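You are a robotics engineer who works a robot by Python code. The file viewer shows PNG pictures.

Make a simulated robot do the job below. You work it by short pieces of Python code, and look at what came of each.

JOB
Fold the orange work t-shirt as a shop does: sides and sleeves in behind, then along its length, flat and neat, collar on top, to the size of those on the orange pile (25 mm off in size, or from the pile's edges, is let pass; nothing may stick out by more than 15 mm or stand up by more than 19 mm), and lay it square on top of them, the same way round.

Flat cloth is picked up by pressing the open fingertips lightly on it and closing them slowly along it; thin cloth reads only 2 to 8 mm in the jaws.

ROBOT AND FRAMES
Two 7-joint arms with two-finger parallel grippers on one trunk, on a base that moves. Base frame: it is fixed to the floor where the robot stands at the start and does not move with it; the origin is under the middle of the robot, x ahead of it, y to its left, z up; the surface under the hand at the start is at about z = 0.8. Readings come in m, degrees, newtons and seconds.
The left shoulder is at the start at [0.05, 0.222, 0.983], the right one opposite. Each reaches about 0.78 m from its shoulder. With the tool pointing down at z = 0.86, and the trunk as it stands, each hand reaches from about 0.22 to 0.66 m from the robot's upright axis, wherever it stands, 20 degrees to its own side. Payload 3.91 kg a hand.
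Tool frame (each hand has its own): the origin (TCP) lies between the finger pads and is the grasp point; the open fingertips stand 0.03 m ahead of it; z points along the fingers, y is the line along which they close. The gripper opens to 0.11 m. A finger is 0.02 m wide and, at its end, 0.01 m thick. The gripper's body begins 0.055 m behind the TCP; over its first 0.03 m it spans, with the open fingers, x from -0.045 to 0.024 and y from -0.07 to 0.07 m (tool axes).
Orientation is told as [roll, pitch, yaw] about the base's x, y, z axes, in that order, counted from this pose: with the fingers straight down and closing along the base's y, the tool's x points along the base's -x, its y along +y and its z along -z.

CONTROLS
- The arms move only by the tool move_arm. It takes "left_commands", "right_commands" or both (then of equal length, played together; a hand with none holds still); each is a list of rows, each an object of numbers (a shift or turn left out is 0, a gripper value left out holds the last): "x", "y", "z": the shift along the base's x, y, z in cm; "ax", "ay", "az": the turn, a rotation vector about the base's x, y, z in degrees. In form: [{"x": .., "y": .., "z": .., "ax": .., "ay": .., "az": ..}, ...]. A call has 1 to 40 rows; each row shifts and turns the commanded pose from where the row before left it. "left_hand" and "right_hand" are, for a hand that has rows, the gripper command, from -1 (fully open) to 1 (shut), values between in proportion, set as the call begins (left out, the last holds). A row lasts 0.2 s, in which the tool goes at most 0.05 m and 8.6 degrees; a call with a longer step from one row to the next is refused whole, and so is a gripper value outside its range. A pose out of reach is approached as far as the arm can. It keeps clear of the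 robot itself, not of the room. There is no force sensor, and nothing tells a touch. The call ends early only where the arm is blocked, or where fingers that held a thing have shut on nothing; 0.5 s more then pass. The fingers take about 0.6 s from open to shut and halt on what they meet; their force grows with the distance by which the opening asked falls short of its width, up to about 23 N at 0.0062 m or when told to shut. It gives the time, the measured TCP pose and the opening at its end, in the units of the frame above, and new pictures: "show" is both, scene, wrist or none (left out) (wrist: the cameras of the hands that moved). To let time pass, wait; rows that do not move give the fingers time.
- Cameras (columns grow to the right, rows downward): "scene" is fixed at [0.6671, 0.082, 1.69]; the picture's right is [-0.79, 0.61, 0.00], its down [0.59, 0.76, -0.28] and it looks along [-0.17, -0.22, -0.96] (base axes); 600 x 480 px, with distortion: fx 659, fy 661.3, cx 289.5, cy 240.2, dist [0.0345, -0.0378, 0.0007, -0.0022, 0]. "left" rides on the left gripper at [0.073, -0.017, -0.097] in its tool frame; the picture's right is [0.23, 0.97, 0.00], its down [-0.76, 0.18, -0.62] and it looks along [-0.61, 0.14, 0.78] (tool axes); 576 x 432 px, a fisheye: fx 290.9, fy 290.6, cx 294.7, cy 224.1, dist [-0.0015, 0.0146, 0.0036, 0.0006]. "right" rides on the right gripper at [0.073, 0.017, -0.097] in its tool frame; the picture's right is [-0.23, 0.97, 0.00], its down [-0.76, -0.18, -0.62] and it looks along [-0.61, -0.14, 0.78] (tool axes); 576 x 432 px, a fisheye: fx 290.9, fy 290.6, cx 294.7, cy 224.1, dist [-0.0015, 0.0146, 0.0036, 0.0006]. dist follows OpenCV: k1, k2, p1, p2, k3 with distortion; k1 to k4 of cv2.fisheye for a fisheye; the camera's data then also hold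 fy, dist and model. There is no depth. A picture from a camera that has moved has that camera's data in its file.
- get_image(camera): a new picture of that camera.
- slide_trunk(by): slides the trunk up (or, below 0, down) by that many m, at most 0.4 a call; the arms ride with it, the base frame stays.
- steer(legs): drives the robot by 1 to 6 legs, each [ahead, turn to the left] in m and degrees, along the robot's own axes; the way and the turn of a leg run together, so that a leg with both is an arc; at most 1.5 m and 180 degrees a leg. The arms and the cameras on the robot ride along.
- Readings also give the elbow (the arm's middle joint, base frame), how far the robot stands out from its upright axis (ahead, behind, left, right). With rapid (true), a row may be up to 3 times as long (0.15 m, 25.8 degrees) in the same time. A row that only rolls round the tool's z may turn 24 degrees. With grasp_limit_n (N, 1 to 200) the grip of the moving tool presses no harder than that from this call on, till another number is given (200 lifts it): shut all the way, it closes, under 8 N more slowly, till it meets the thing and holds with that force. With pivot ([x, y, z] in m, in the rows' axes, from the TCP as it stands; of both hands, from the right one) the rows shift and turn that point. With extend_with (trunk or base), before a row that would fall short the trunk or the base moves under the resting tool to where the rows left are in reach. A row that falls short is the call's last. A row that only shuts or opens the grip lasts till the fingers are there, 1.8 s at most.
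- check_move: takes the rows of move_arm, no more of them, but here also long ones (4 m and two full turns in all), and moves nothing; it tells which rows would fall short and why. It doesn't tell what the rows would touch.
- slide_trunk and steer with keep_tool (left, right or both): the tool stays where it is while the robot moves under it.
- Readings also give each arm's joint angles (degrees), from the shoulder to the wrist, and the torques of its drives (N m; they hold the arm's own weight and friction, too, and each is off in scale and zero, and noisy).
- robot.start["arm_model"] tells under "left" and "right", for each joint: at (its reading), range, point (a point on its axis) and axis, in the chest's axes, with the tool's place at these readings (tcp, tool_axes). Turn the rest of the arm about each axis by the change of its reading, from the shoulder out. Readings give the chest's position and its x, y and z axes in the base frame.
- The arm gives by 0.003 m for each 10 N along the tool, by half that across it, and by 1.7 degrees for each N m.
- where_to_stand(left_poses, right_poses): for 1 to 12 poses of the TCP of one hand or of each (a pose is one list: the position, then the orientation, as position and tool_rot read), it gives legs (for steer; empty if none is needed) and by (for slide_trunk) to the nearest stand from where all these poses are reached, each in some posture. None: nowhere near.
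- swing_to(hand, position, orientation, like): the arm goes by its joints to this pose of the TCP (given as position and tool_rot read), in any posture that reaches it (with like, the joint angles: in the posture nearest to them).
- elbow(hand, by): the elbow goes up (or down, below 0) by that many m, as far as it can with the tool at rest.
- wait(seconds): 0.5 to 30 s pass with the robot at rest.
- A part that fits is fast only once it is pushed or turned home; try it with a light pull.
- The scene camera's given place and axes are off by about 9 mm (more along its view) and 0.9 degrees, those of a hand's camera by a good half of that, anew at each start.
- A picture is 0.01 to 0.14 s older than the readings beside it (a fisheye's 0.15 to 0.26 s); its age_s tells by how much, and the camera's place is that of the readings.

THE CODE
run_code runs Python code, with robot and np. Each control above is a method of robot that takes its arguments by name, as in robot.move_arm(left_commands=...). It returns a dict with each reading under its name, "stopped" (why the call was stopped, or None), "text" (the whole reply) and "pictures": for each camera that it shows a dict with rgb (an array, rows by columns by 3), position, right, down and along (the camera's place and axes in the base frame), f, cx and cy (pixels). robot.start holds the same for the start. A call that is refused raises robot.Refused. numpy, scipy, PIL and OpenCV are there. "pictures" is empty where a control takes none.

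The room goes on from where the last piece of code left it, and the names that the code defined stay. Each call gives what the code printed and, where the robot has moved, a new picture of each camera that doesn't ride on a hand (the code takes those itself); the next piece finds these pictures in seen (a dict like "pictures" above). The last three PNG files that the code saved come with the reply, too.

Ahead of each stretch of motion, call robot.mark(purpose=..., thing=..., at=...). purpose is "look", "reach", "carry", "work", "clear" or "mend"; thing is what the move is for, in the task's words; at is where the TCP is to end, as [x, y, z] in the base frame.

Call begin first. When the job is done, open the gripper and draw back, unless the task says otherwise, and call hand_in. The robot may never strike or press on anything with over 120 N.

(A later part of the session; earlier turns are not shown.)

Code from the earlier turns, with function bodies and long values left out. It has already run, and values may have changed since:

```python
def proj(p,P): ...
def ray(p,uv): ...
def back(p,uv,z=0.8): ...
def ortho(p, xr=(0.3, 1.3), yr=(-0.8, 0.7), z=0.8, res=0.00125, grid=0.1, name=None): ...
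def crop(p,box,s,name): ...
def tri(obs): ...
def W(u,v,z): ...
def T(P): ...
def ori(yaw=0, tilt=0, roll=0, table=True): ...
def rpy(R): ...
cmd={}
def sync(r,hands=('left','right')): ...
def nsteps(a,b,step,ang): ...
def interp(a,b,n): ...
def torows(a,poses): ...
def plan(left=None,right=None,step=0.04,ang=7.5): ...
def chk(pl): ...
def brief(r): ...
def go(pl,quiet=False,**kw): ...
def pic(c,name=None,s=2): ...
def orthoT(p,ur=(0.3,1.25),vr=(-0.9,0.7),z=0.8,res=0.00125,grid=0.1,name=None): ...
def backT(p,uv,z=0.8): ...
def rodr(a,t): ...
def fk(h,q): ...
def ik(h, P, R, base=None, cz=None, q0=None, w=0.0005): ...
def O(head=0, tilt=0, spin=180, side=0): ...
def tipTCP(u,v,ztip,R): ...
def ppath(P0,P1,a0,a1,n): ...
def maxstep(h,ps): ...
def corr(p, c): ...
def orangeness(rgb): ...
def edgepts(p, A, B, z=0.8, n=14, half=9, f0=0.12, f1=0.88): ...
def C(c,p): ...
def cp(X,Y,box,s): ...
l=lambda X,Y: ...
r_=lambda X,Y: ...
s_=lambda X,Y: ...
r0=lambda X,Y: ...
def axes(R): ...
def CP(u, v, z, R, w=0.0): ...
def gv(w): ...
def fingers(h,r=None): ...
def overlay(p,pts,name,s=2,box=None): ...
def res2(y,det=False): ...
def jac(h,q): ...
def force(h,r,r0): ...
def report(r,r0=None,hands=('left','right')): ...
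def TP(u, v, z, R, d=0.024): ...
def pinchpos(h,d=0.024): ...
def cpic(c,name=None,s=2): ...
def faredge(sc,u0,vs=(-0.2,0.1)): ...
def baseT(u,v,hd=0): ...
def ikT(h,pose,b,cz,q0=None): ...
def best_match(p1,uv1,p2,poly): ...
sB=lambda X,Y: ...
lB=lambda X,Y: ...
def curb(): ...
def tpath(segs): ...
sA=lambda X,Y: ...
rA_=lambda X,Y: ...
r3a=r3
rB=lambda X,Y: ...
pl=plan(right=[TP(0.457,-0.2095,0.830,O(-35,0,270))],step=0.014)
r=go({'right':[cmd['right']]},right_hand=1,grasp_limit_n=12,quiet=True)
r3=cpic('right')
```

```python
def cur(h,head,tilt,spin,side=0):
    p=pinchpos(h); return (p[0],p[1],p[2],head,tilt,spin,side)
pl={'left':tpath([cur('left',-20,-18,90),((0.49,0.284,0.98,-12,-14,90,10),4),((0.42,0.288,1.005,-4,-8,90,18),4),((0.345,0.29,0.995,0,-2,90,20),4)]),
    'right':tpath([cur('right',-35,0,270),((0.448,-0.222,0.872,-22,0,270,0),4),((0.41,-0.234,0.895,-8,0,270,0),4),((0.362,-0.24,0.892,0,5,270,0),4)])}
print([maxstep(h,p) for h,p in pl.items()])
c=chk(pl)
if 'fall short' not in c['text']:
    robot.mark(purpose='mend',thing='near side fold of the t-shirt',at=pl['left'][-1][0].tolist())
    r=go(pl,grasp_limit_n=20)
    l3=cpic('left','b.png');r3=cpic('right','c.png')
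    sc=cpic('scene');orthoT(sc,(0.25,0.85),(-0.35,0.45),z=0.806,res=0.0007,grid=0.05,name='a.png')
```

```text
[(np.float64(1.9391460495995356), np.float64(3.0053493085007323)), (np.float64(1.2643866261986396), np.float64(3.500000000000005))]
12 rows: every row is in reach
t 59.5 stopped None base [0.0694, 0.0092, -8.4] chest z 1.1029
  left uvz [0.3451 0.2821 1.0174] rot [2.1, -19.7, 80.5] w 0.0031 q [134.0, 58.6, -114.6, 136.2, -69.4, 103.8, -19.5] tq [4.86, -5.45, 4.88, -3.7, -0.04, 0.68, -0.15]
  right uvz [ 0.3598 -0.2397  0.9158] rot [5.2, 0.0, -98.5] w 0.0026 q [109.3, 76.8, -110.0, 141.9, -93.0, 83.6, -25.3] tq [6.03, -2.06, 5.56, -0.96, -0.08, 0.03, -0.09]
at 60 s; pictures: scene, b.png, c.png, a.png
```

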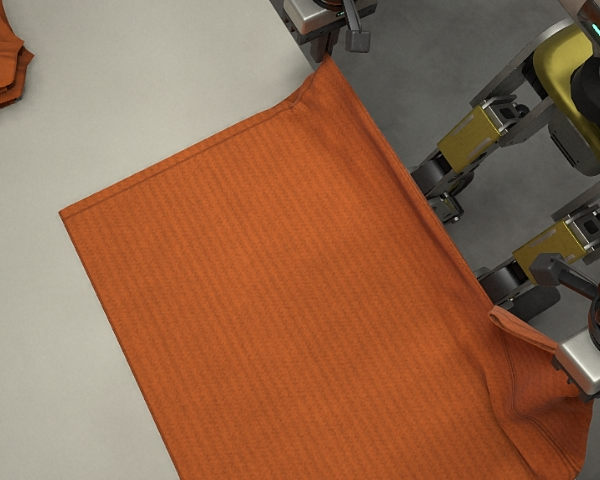

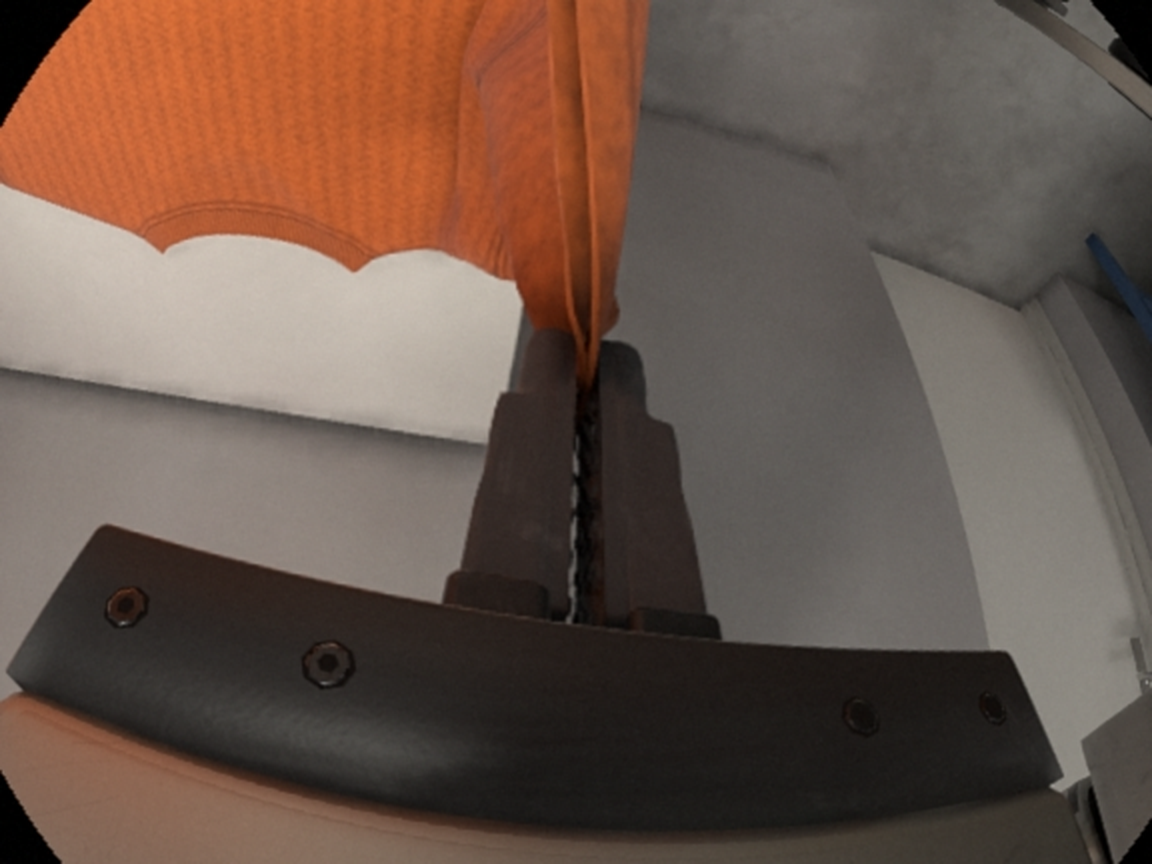

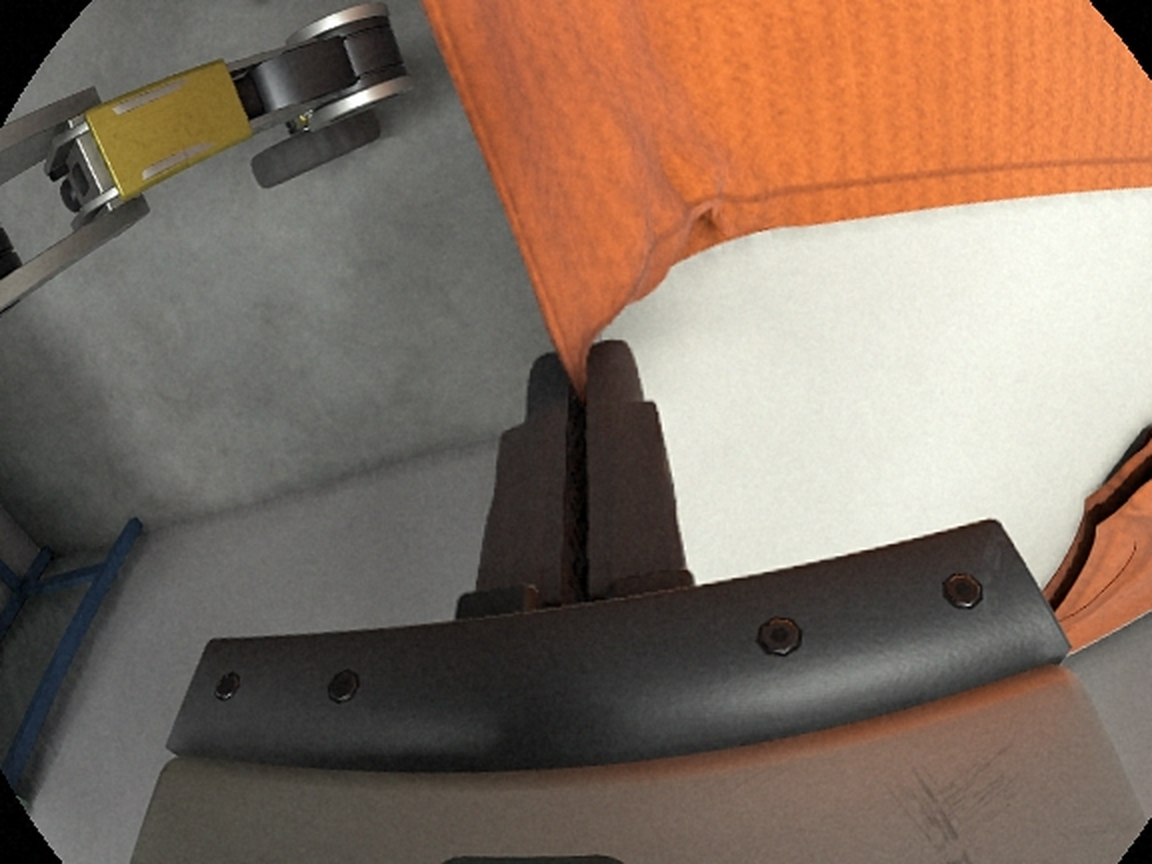

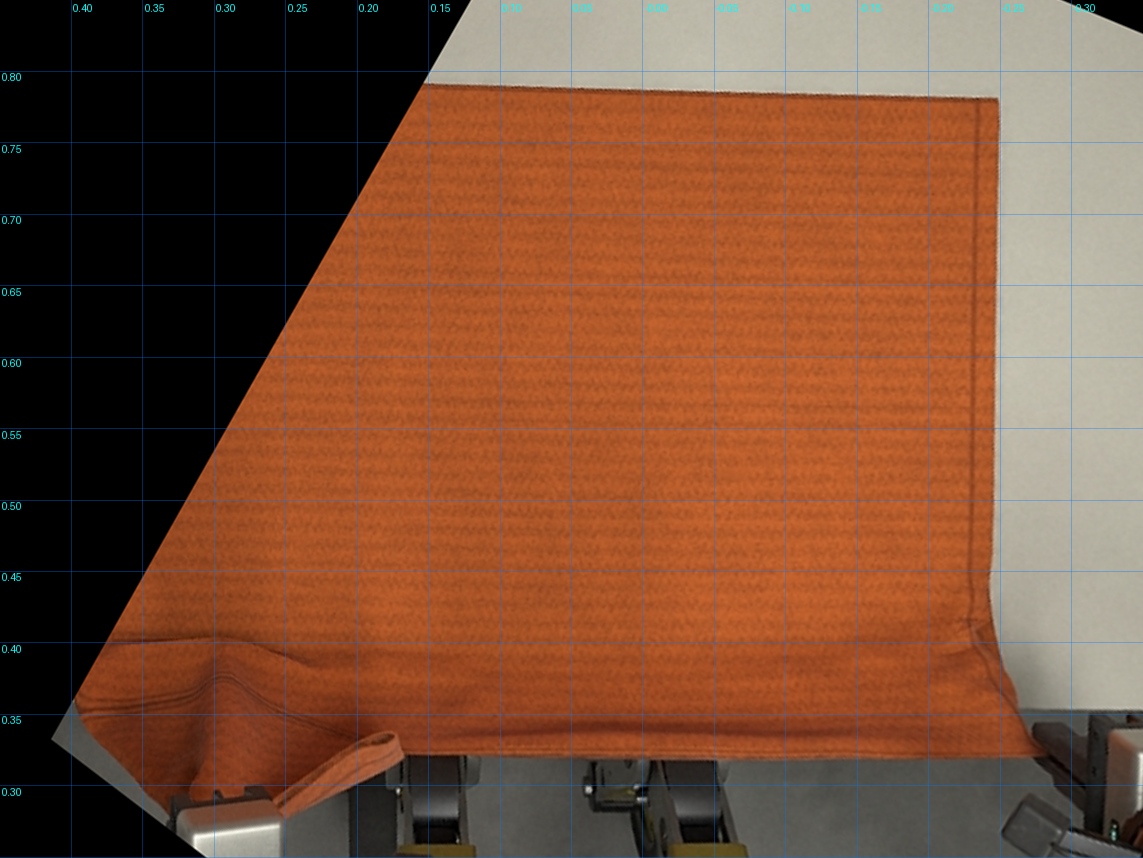

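```python
pl={'left':tpath([cur('left',0,-2,90,20),((0.415,0.288,0.992,-4,-12,90,20),4),((0.49,0.286,0.945,-14,-25,90,14),5)]),
    'right':tpath([cur('right',0,5,270),((0.395,-0.24,0.893,0,-12,270,0),4),((0.432,-0.24,0.877,0,-32,270,0),5)])}
b=baseT(0.235,0.02)
for h in pl: print(ikT(h,pl[h][-1],b,1.103))
c=chk(pl)
if 'fall short' not in c['text']:
    robot.mark(purpose='work',thing='fold the near side and sleeve in',at=W(0.615,0.275,0.85).tolist())
    r=go(pl,quiet=True)
    r=robot.steer(legs=[[0.168,0]],keep_tool='both'); report(r); sync(r); brief(r); print(T(np.r_[r['robot x, y, heading'][:2],0]))
    pl={'left':tpath([cur('left',-14,-25,90,14),((0.548,0.285,0.888,-25,-38,90,7),5),((0.588,0.284,0.845,-32,-47,90,0),4)]),
        'right':tpath([cur('right',0,-32,270),((0.46,-0.24,0.855,0,-44,270,0),5),((0.476,-0.239,0.832,0,-52,270,0),4)])}
    c=chk(pl)
    if 'fall short' not in c['text']:
        r=go(pl)
    l3=cpic('left','b.png');r3=cpic('right','c.png')
    sc=cpic('scene');orthoT(sc,(0.25,0.85),(-0.35,0.45),z=0.808,res=0.0007,grid=0.05,name='a.png')
```

```text
l q[122, 54, -118, 131, -65, 103, -37] err 0.0,0.0 elbow [0.45, 0.47, 1.2]
r q[103, 72, -115, 134, -68, 94, -30] err 0.0,0.0 elbow [0.39, -0.48, 1.12]
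9 rows: every row is in reach
left err mm [-3.2  1.5  0.1] w 0.0031 F    right err mm [-0.6  1.6  0. ] w 0.0026 F    
t 66.7 stopped None base [0.231, -0.0163, -8.0] chest z 1.1027
  left uvz [0.495  0.2795 0.9662] rot [25.6, -12.5, 61.7] w 0.0031 q [121.5, 54.4, -118.3, 130.2, -65.4, 103.0, -37.5] tq [6.0, -3.59, 5.08, -2.18, 0.16, 0.72, -0.26]
  right uvz [ 0.4441 -0.2384  0.8974] rot [-31.9, 0.1, -98.4] w 0.0026 q [103.2, 71.3, -115.0, 133.6, -67.6, 93.6, -29.8] tq [6.23, -1.38, 5.13, 0.02, 0.53, 0.29, -0.1]
[0.23084015 0.01842594 0.        ]
9 rows: every row is in reach
t 69.0 stopped None base [0.2308, -0.0162, -8.0] chest z 1.1024
  left uvz [0.6019 0.2744 0.8614] rot [47.0, 0.0, 49.5] w 0.0031 q [97.2, 31.2, -122.9, 85.7, -67.0, 106.8, -73.6] tq [9.84, -0.24, 5.31, -1.02, 0.04, 0.87, -0.08]
  right uvz [ 0.4943 -0.2392  0.8465] rot [-51.9, 0.2, -98.5] w 0.0026 q [90.3, 54.1, -117.6, 104.9, -57.9, 98.5, -43.9] tq [9.93, 0.2, 5.83, 0.77, 0.4, 0.39, 0.06]
at 69 s; pictures: scene, b.png, c.png, a.png
```

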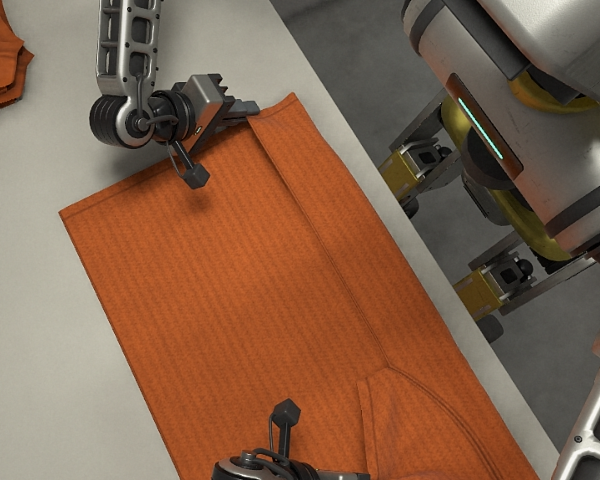

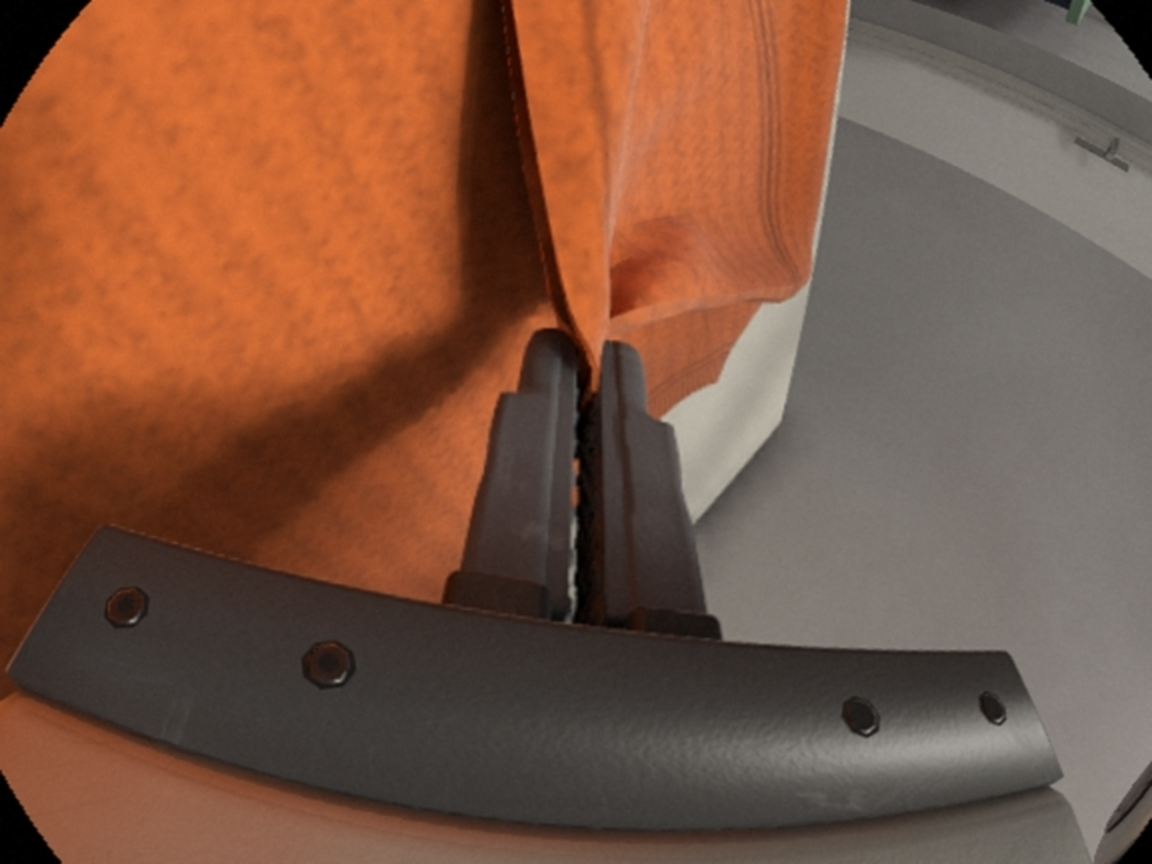

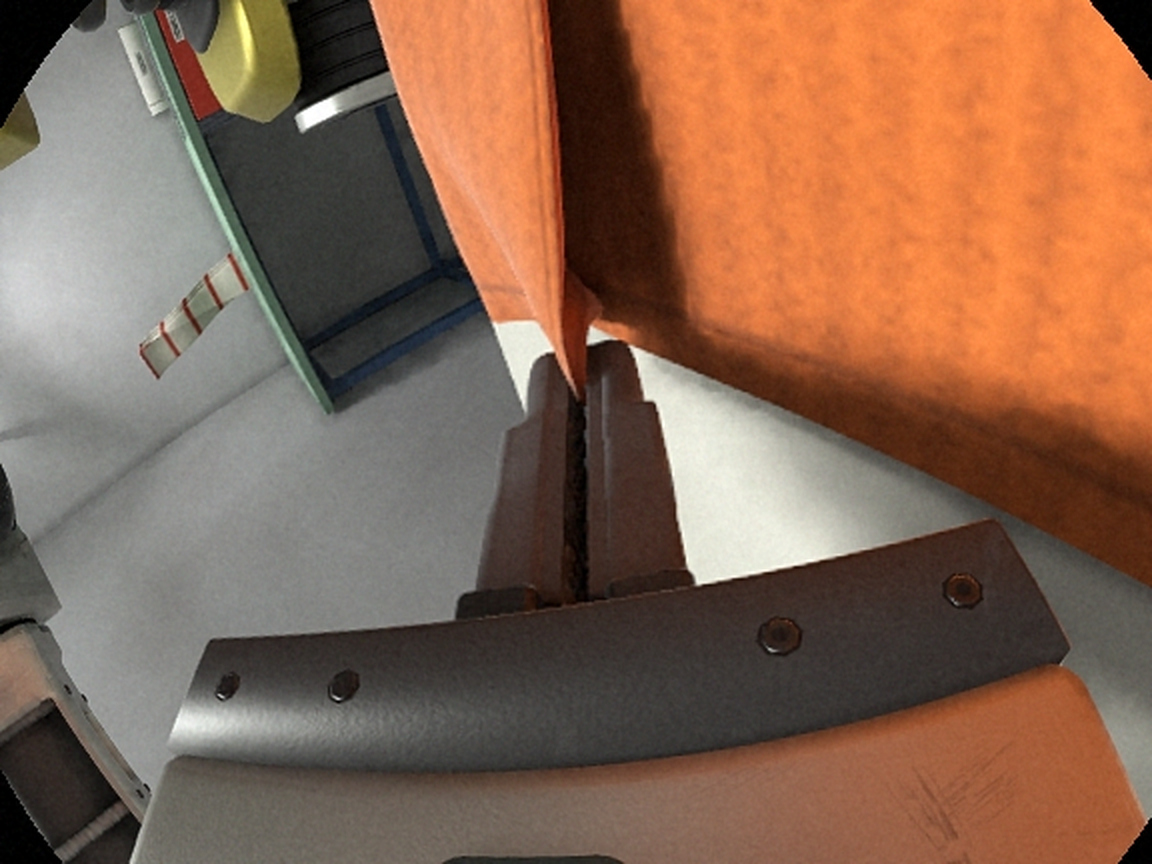

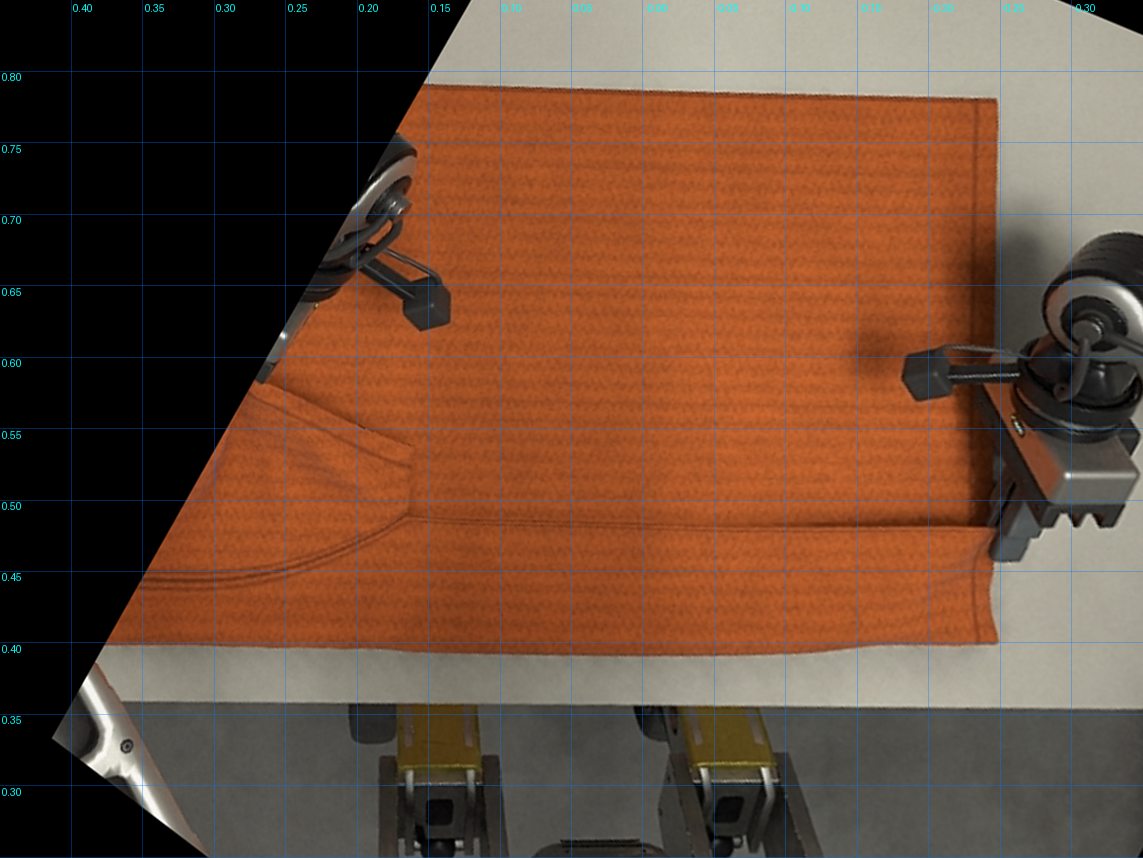

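```python
pl={'left':tpath([cur('left',-32,-47,90,0),((0.603,0.283,0.829,-32,-50,90,0),2)]),
    'right':tpath([cur('right',0,-52,270),((0.478,-0.238,0.826,0,-54,270,0),2)])}
r=go(pl,quiet=True)
robot.mark(purpose='clear',thing='near side flap of the t-shirt',at=W(0.72,0.25,0.92).tolist())
r=go({h:[cmd[h]] for h in cmd},left_hand=gv(0.018),right_hand=gv(0.018),quiet=True)
pl={'left':tpath([cur('left',-32,-50,90,0),((0.632,0.265,0.834,-32,-46,90,0),3),((0.70,0.25,0.89,-32,-22,90,0),4),((0.82,0.245,0.905,-32,12,90,0),5)]),
    'right':tpath([cur('right',0,-54,270),((0.512,-0.238,0.831,0,-52,270,0),3),((0.62,-0.235,0.885,0,-28,270,0),4),((0.76,-0.225,0.885,0,0,270,0),5)])}
print([maxstep(h,p) for h,p in pl.items()])
c=chk(pl)
if 'fall short' not in c['text']:
    r=go(pl)
    l3=cpic('left','b.png');r3=cpic('right')
    orthoT(l3,(0.55,1.05),(0.05,0.55),z=0.804,res=0.0005,grid=0.05,name='c.png')
    sc=cpic('scene');orthoT(sc,(0.25,0.85),(-0.35,0.45),z=0.808,res=0.0007,grid=0.05,name='a.png')
```

```text
[(np.float64(2.2205136347275225), np.float64(6.800000000000003)), (np.float64(2.9670114747785146), np.float64(6.0000000000000115))]
12 rows: every row is in reach
t 73.4 stopped None base [0.2308, -0.0162, -8.0] chest z 1.1026
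  left uvz [0.8155 0.2484 0.9289] rot [-12.0, 0.1, 49.2] w 0.0182 q [100.9, 35.7, -107.2, 69.3, -77.6, 71.2, -91.2] tq [10.31, -0.67, 6.42, -1.86, -0.13, -0.06, -0.06]
  right uvz [ 0.7599 -0.2244  0.9091] rot [0.0, 0.1, -98.5] w 0.0177 q [100.8, 40.4, -108.0, 78.9, -79.7, 80.8, -53.2] tq [13.46, -0.39, 6.99, -1.6, -0.13, -0.12, 0.06]
at 73 s; pictures: scene, b.png, c.png, a.png
```

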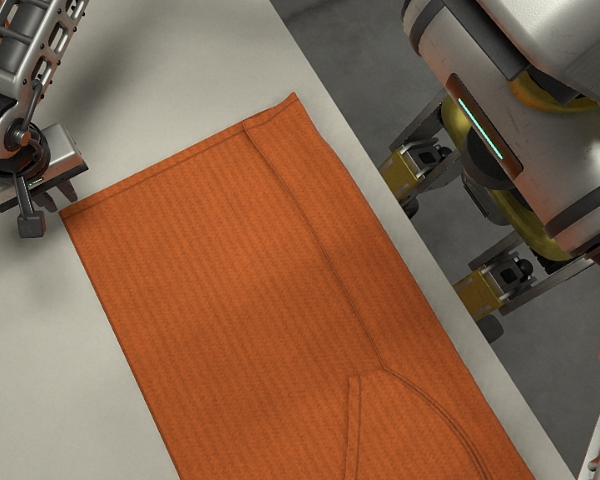

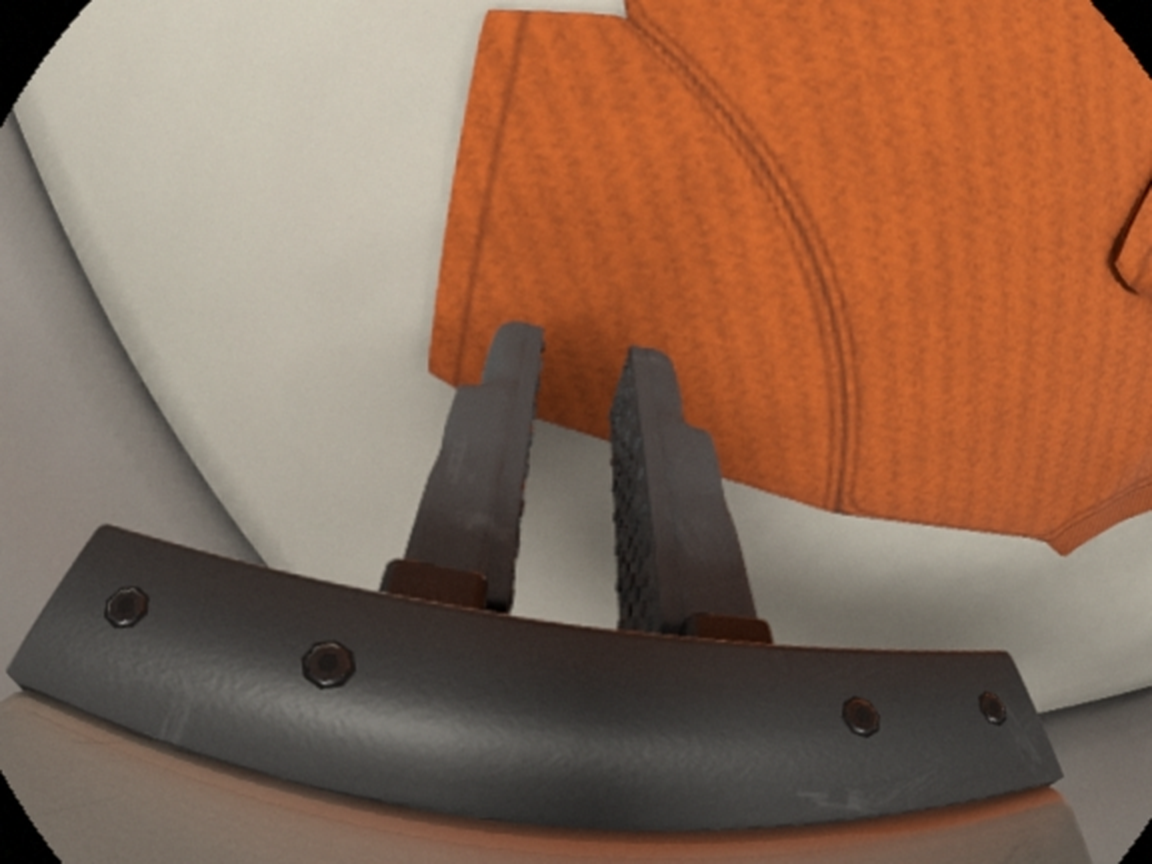

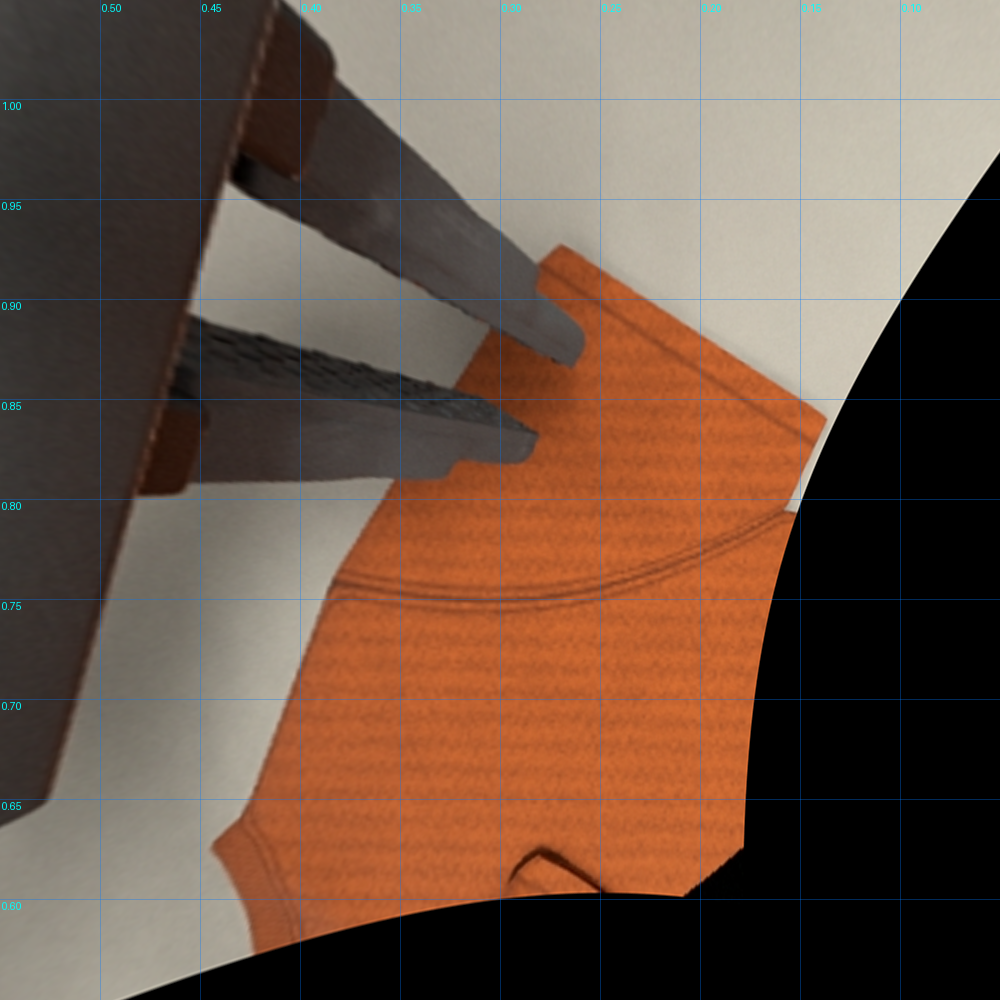

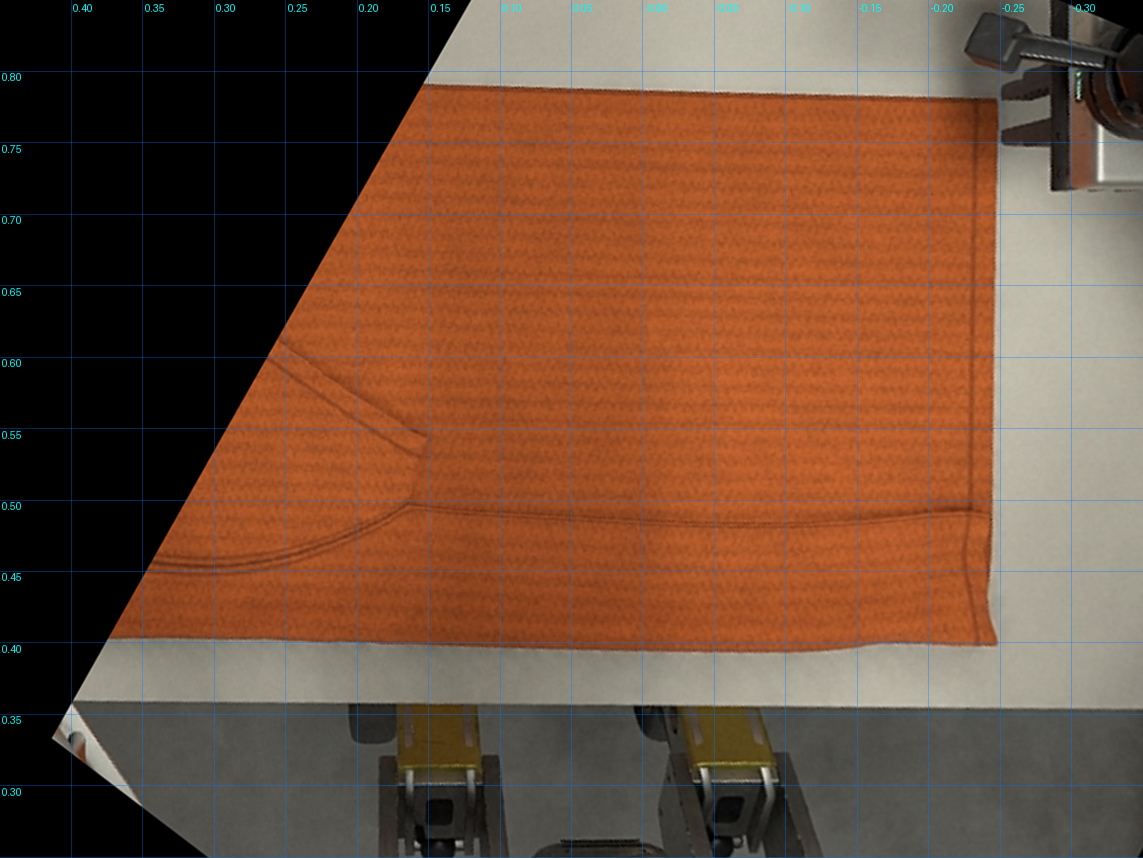

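```python
b,cz=curb()
aS=np.array([0.835,-0.55]);hS=np.array([-0.55,-0.835])
G=np.array([0.927,0.269])+0.022*hS; cS=G-0.0165*aS
for cz_ in (cz,1.05):
  for side in (25,30,35):
    print(cz_,side,ikT('left',CP(*cS,0.80,O(-33,0,90,side)),b,cz_))
print(ikT('right',CP(0.766,-0.237,0.80,O(0,0,270)),b,cz))
print(backT(r3,[(0,0)],0.804)); orthoT(r3,(0.65,0.9),(-0.35,-0.1),z=0.804,res=0.0004,grid=0.05,name='a.png')
for ub in (0.03,0.08):
  for cz_ in (1.103,1.03):
    b2=baseT(ub,0.018)
    print(ub,cz_,ikT('left',TP(0.465,0.275,0.835,O(33,48,90,20)),b2,cz_,q0=[105,50,-117,125,-120,60,20]),ikT('right',TP(0.585,-0.237,0.826,O(0,50,270)),b2,cz_,q0=[105,50,-117,125,-120,60,0]))
```

```text
1.1026 25 l q[82, -2, -113, 8, -92, 70, -107] err 0.7,0.1 elbow [0.57, 0.22, 1.05]
1.1026 30 l q[85, 3, -121, 24, -93, 68, -95] err 0.0,0.0 elbow [0.57, 0.24, 1.07]
1.1026 35 l q[86, 3, -124, 30, -98, 68, -88] err 0.0,0.0 elbow [0.57, 0.24, 1.07]
1.05 25 l q[91, 5, -118, 24, -89, 74, -101] err 0.0,0.0 elbow [0.58, 0.25, 1.05]
1.05 30 l q[92, 6, -121, 32, -93, 73, -94] err 0.0,0.0 elbow [0.58, 0.26, 1.05]
1.05 35 l q[93, 7, -123, 37, -98, 72, -87] err 0.0,0.0 elbow [0.58, 0.26, 1.05]
r q[92, 39, -110, 74, -83, 72, -56] err 0.0,0.0 elbow [0.53, -0.37, 1.1]
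[[ 0.56381182 -0.02348491  0.804     ]]
0.03 1.103 l q[100, 28, -129, 116, -124, 100, 45] err 0.0,0.0 elbow [0.35, 0.37, 1.14] r q[92, 55, -121, 110, -159, 48, 3] err 0.0,0.0 elbow [0.26, -0.44, 1.1]
0.03 1.03 l q[111, 30, -126, 121, -115, 102, 40] err 0.0,0.0 elbow [0.33, 0.38, 1.11] r q[104, 58, -120, 115, -145, 51, -7] err 0.0,0.0 elbow [0.25, -0.45, 1.06]
0.08 1.103 l q[99, 29, -130, 126, -123, 105, 54] err 0.0,0.0 elbow [0.4, 0.37, 1.13] r q[70, 65, -96, 121, -163, 57, -7] err 0.0,0.0 elbow [0.26, -0.47, 1.05]
0.08 1.03 l q[112, 31, -127, 131, -112, 106, 49] err 0.0,0.0 elbow [0.38, 0.38, 1.12] r q[104, 65, -121, 126, -149, 56, -4] err 0.0,0.0 elbow [0.27, -0.47, 1.05]
at 73 s; pictures: a.png
```

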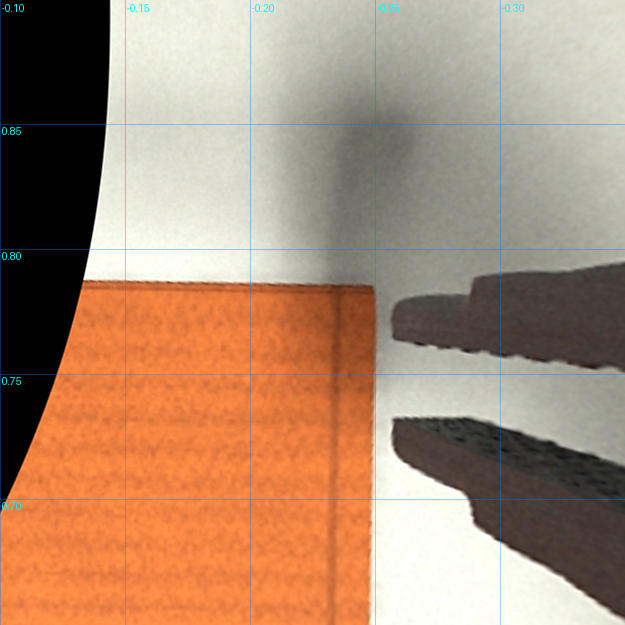

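```python
RL=O(-33,-1,90,33);RR=O(0,-1.5,270)
cR=np.array([0.785-0.0165,-0.2365])
pl=plan(left=[CP(*cS,0.835,RL),CP(*cS,0.809,RL)],right=[CP(*cR,0.835,RR),CP(*cR,0.809,RR)],step=[0.025,0.013])
c=chk(pl)
if 'fall short' not in c['text']:
    robot.mark(purpose='reach',thing='far sleeve and hem corner of the t-shirt',at=pl['left'][-1][0].tolist())
    r=go(pl,left_hand=gv(0.04),right_hand=gv(0.04)); rA=r; report(r)
    l3=cpic('left');r3=cpic('right')
    crop(l3,(190,110,400,270),5,'a.png');crop(r3,(190,110,400,270),5,'b.png')
```

```text
7 rows: every row is in reach
t 75.3 stopped None base [0.2308, -0.0162, -8.0] chest z 1.1026
  left uvz [0.8972 0.2536 0.8397] rot [1.3, -33.1, 47.6] w 0.0403 q [86.5, 3.4, -121.4, 27.1, -97.6, 69.7, -91.9] tq [11.87, -0.94, 2.69, -4.24, -0.36, 0.13, -0.18]
  right uvz [ 0.7687 -0.2365  0.8391] rot [-1.4, -0.2, -98.5] w 0.0395 q [92.5, 38.1, -109.3, 72.0, -81.8, 75.1, -57.2] tq [13.85, 0.23, 6.36, -1.02, -0.1, -0.02, -0.03]
left err mm [-0.1  0.9  0.1] w 0.0403 F    right err mm [-0.6 -0.   0.1] w 0.0395 F
at 75 s; pictures: scene, a.png, b.png
```

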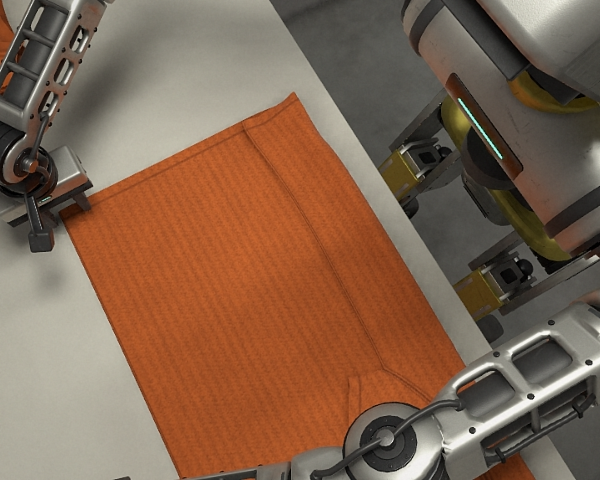

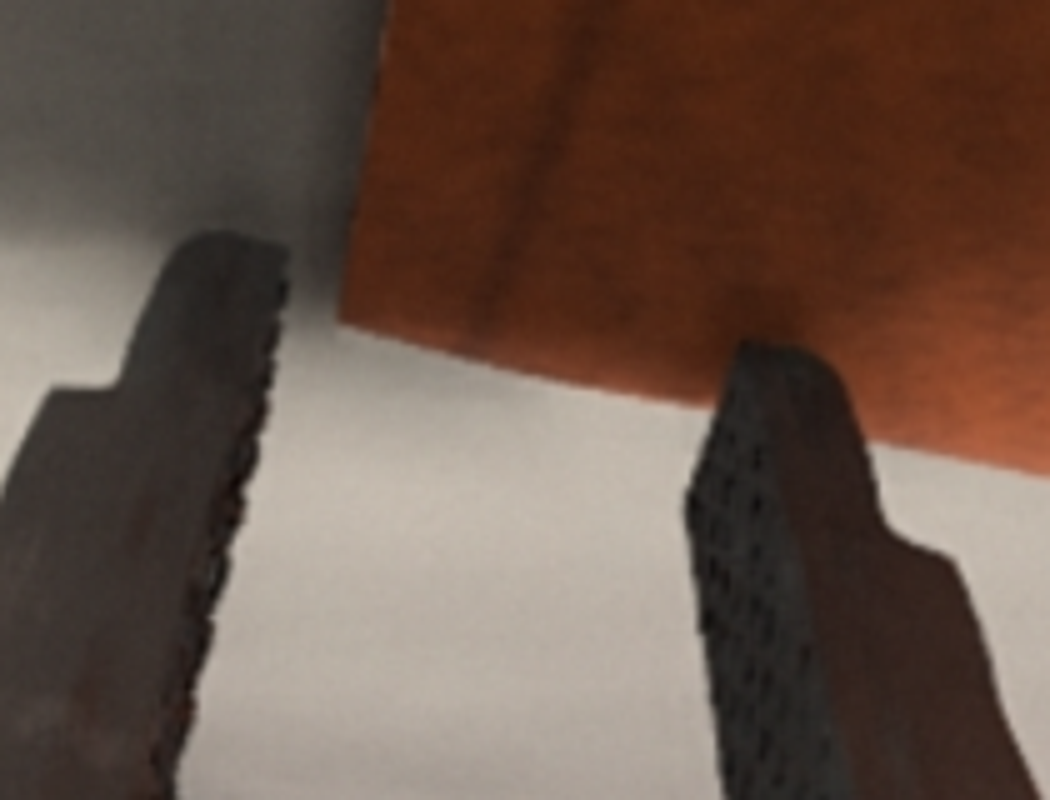

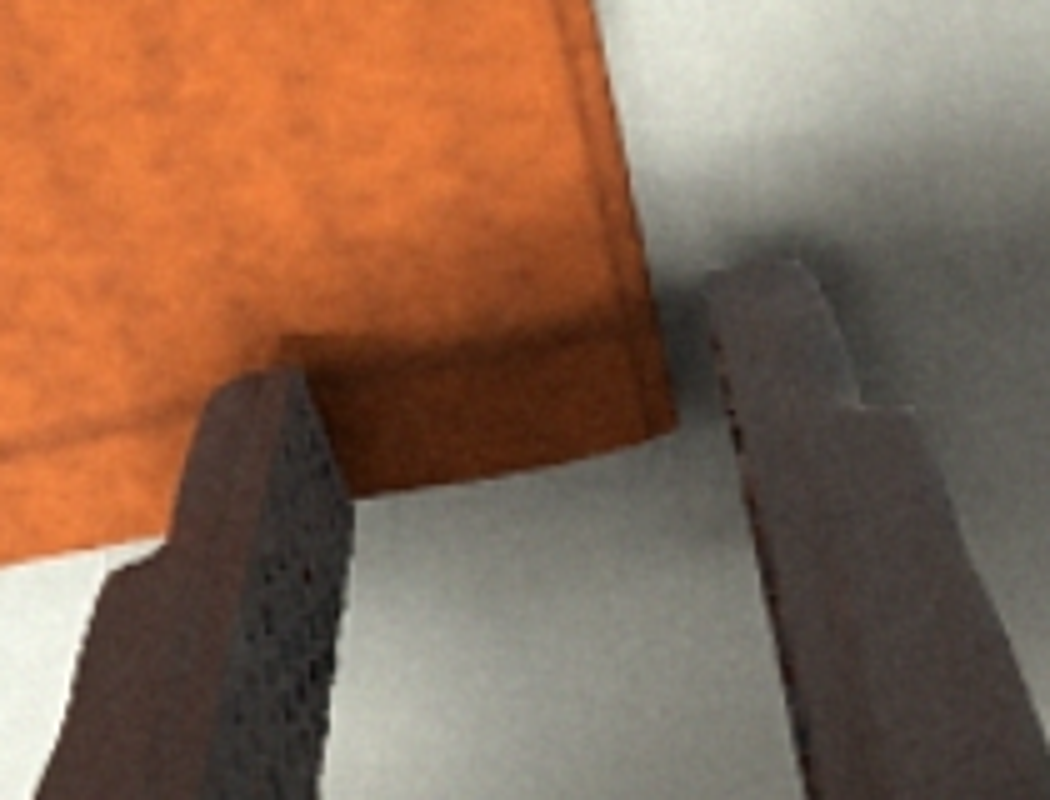

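```python
r=go(plan(left=[CP(*cS,0.7995,RL)],right=[CP(*cR,0.7995,RR)],step=0.005),quiet=True); report(r,rA)
l3=cpic('left');r3=cpic('right')
crop(l3,(190,110,400,270),5,'a.png');crop(r3,(190,110,400,270),5,'b.png')
```

```text
left err mm [-0.3  0.2  2.4] w 0.04 F [-0.1 -0.5  2.1]   right err mm [-0.7 -0.   2.1] w 0.0395 F [-2.4 -0.8  5.1]
at 76 s; pictures: scene, a.png, b.png
```

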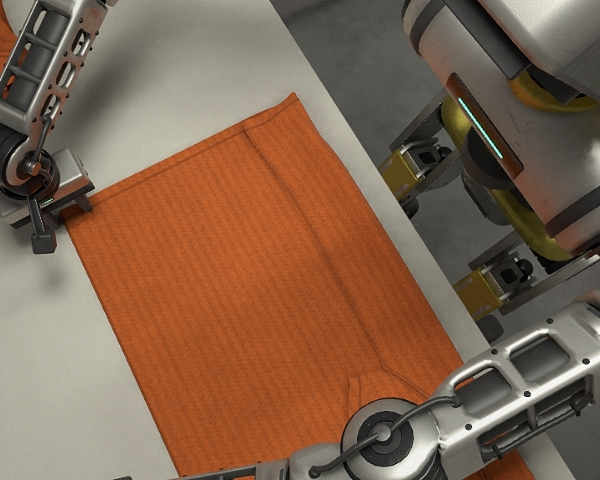

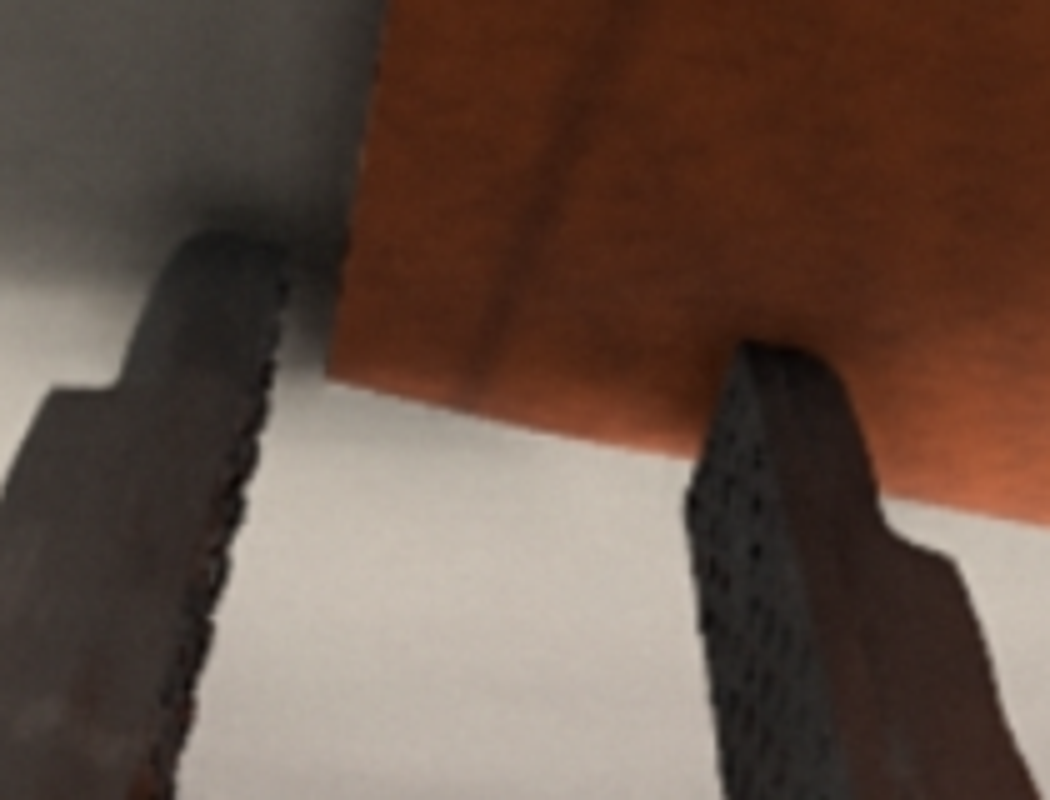

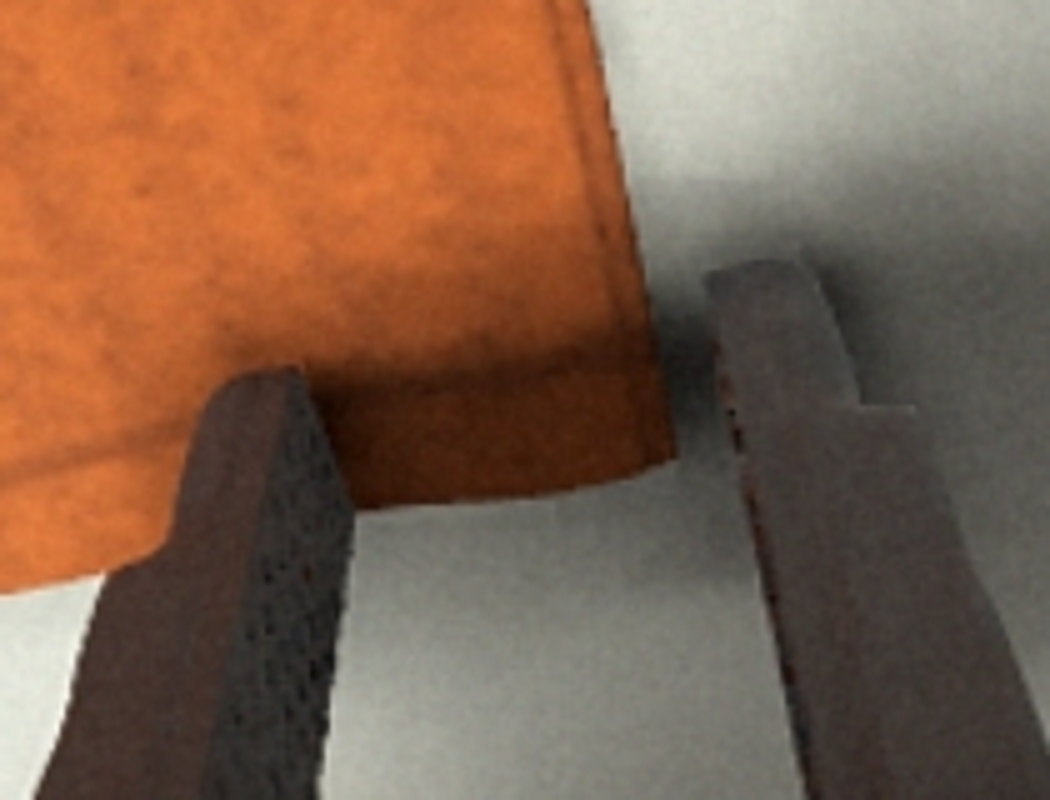

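```python
cS2=cS-0.014*aS; cR2=cR-np.array([0.014,0])
pl={'left':interp(cmd['left'],CP(*cS2,0.7995,RL),7),'right':interp(cmd['right'],CP(*cR2,0.7995,RR),7)}
robot.mark(purpose='work',thing='pinch the far sleeve and hem corner',at=pl['left'][-1][0].tolist())
r=go(pl,left_hand=1,right_hand=1,grasp_limit_n=7,quiet=True); report(r,rA); print(r['time_s'])
l3=cpic('left');r3=cpic('right')
crop(l3,(190,60,400,270),5,'a.png');crop(r3,(190,60,400,270),5,'b.png')
```

```text
left err mm [-0.7  0.3  2.6] w 0.0039 F [0.5 0.1 3.2]   right err mm [-0.5  0.   2.3] w 0.0047 F [-1.1 -0.6  5.3]   
78.7
at 79 s; pictures: scene, a.png, b.png
```

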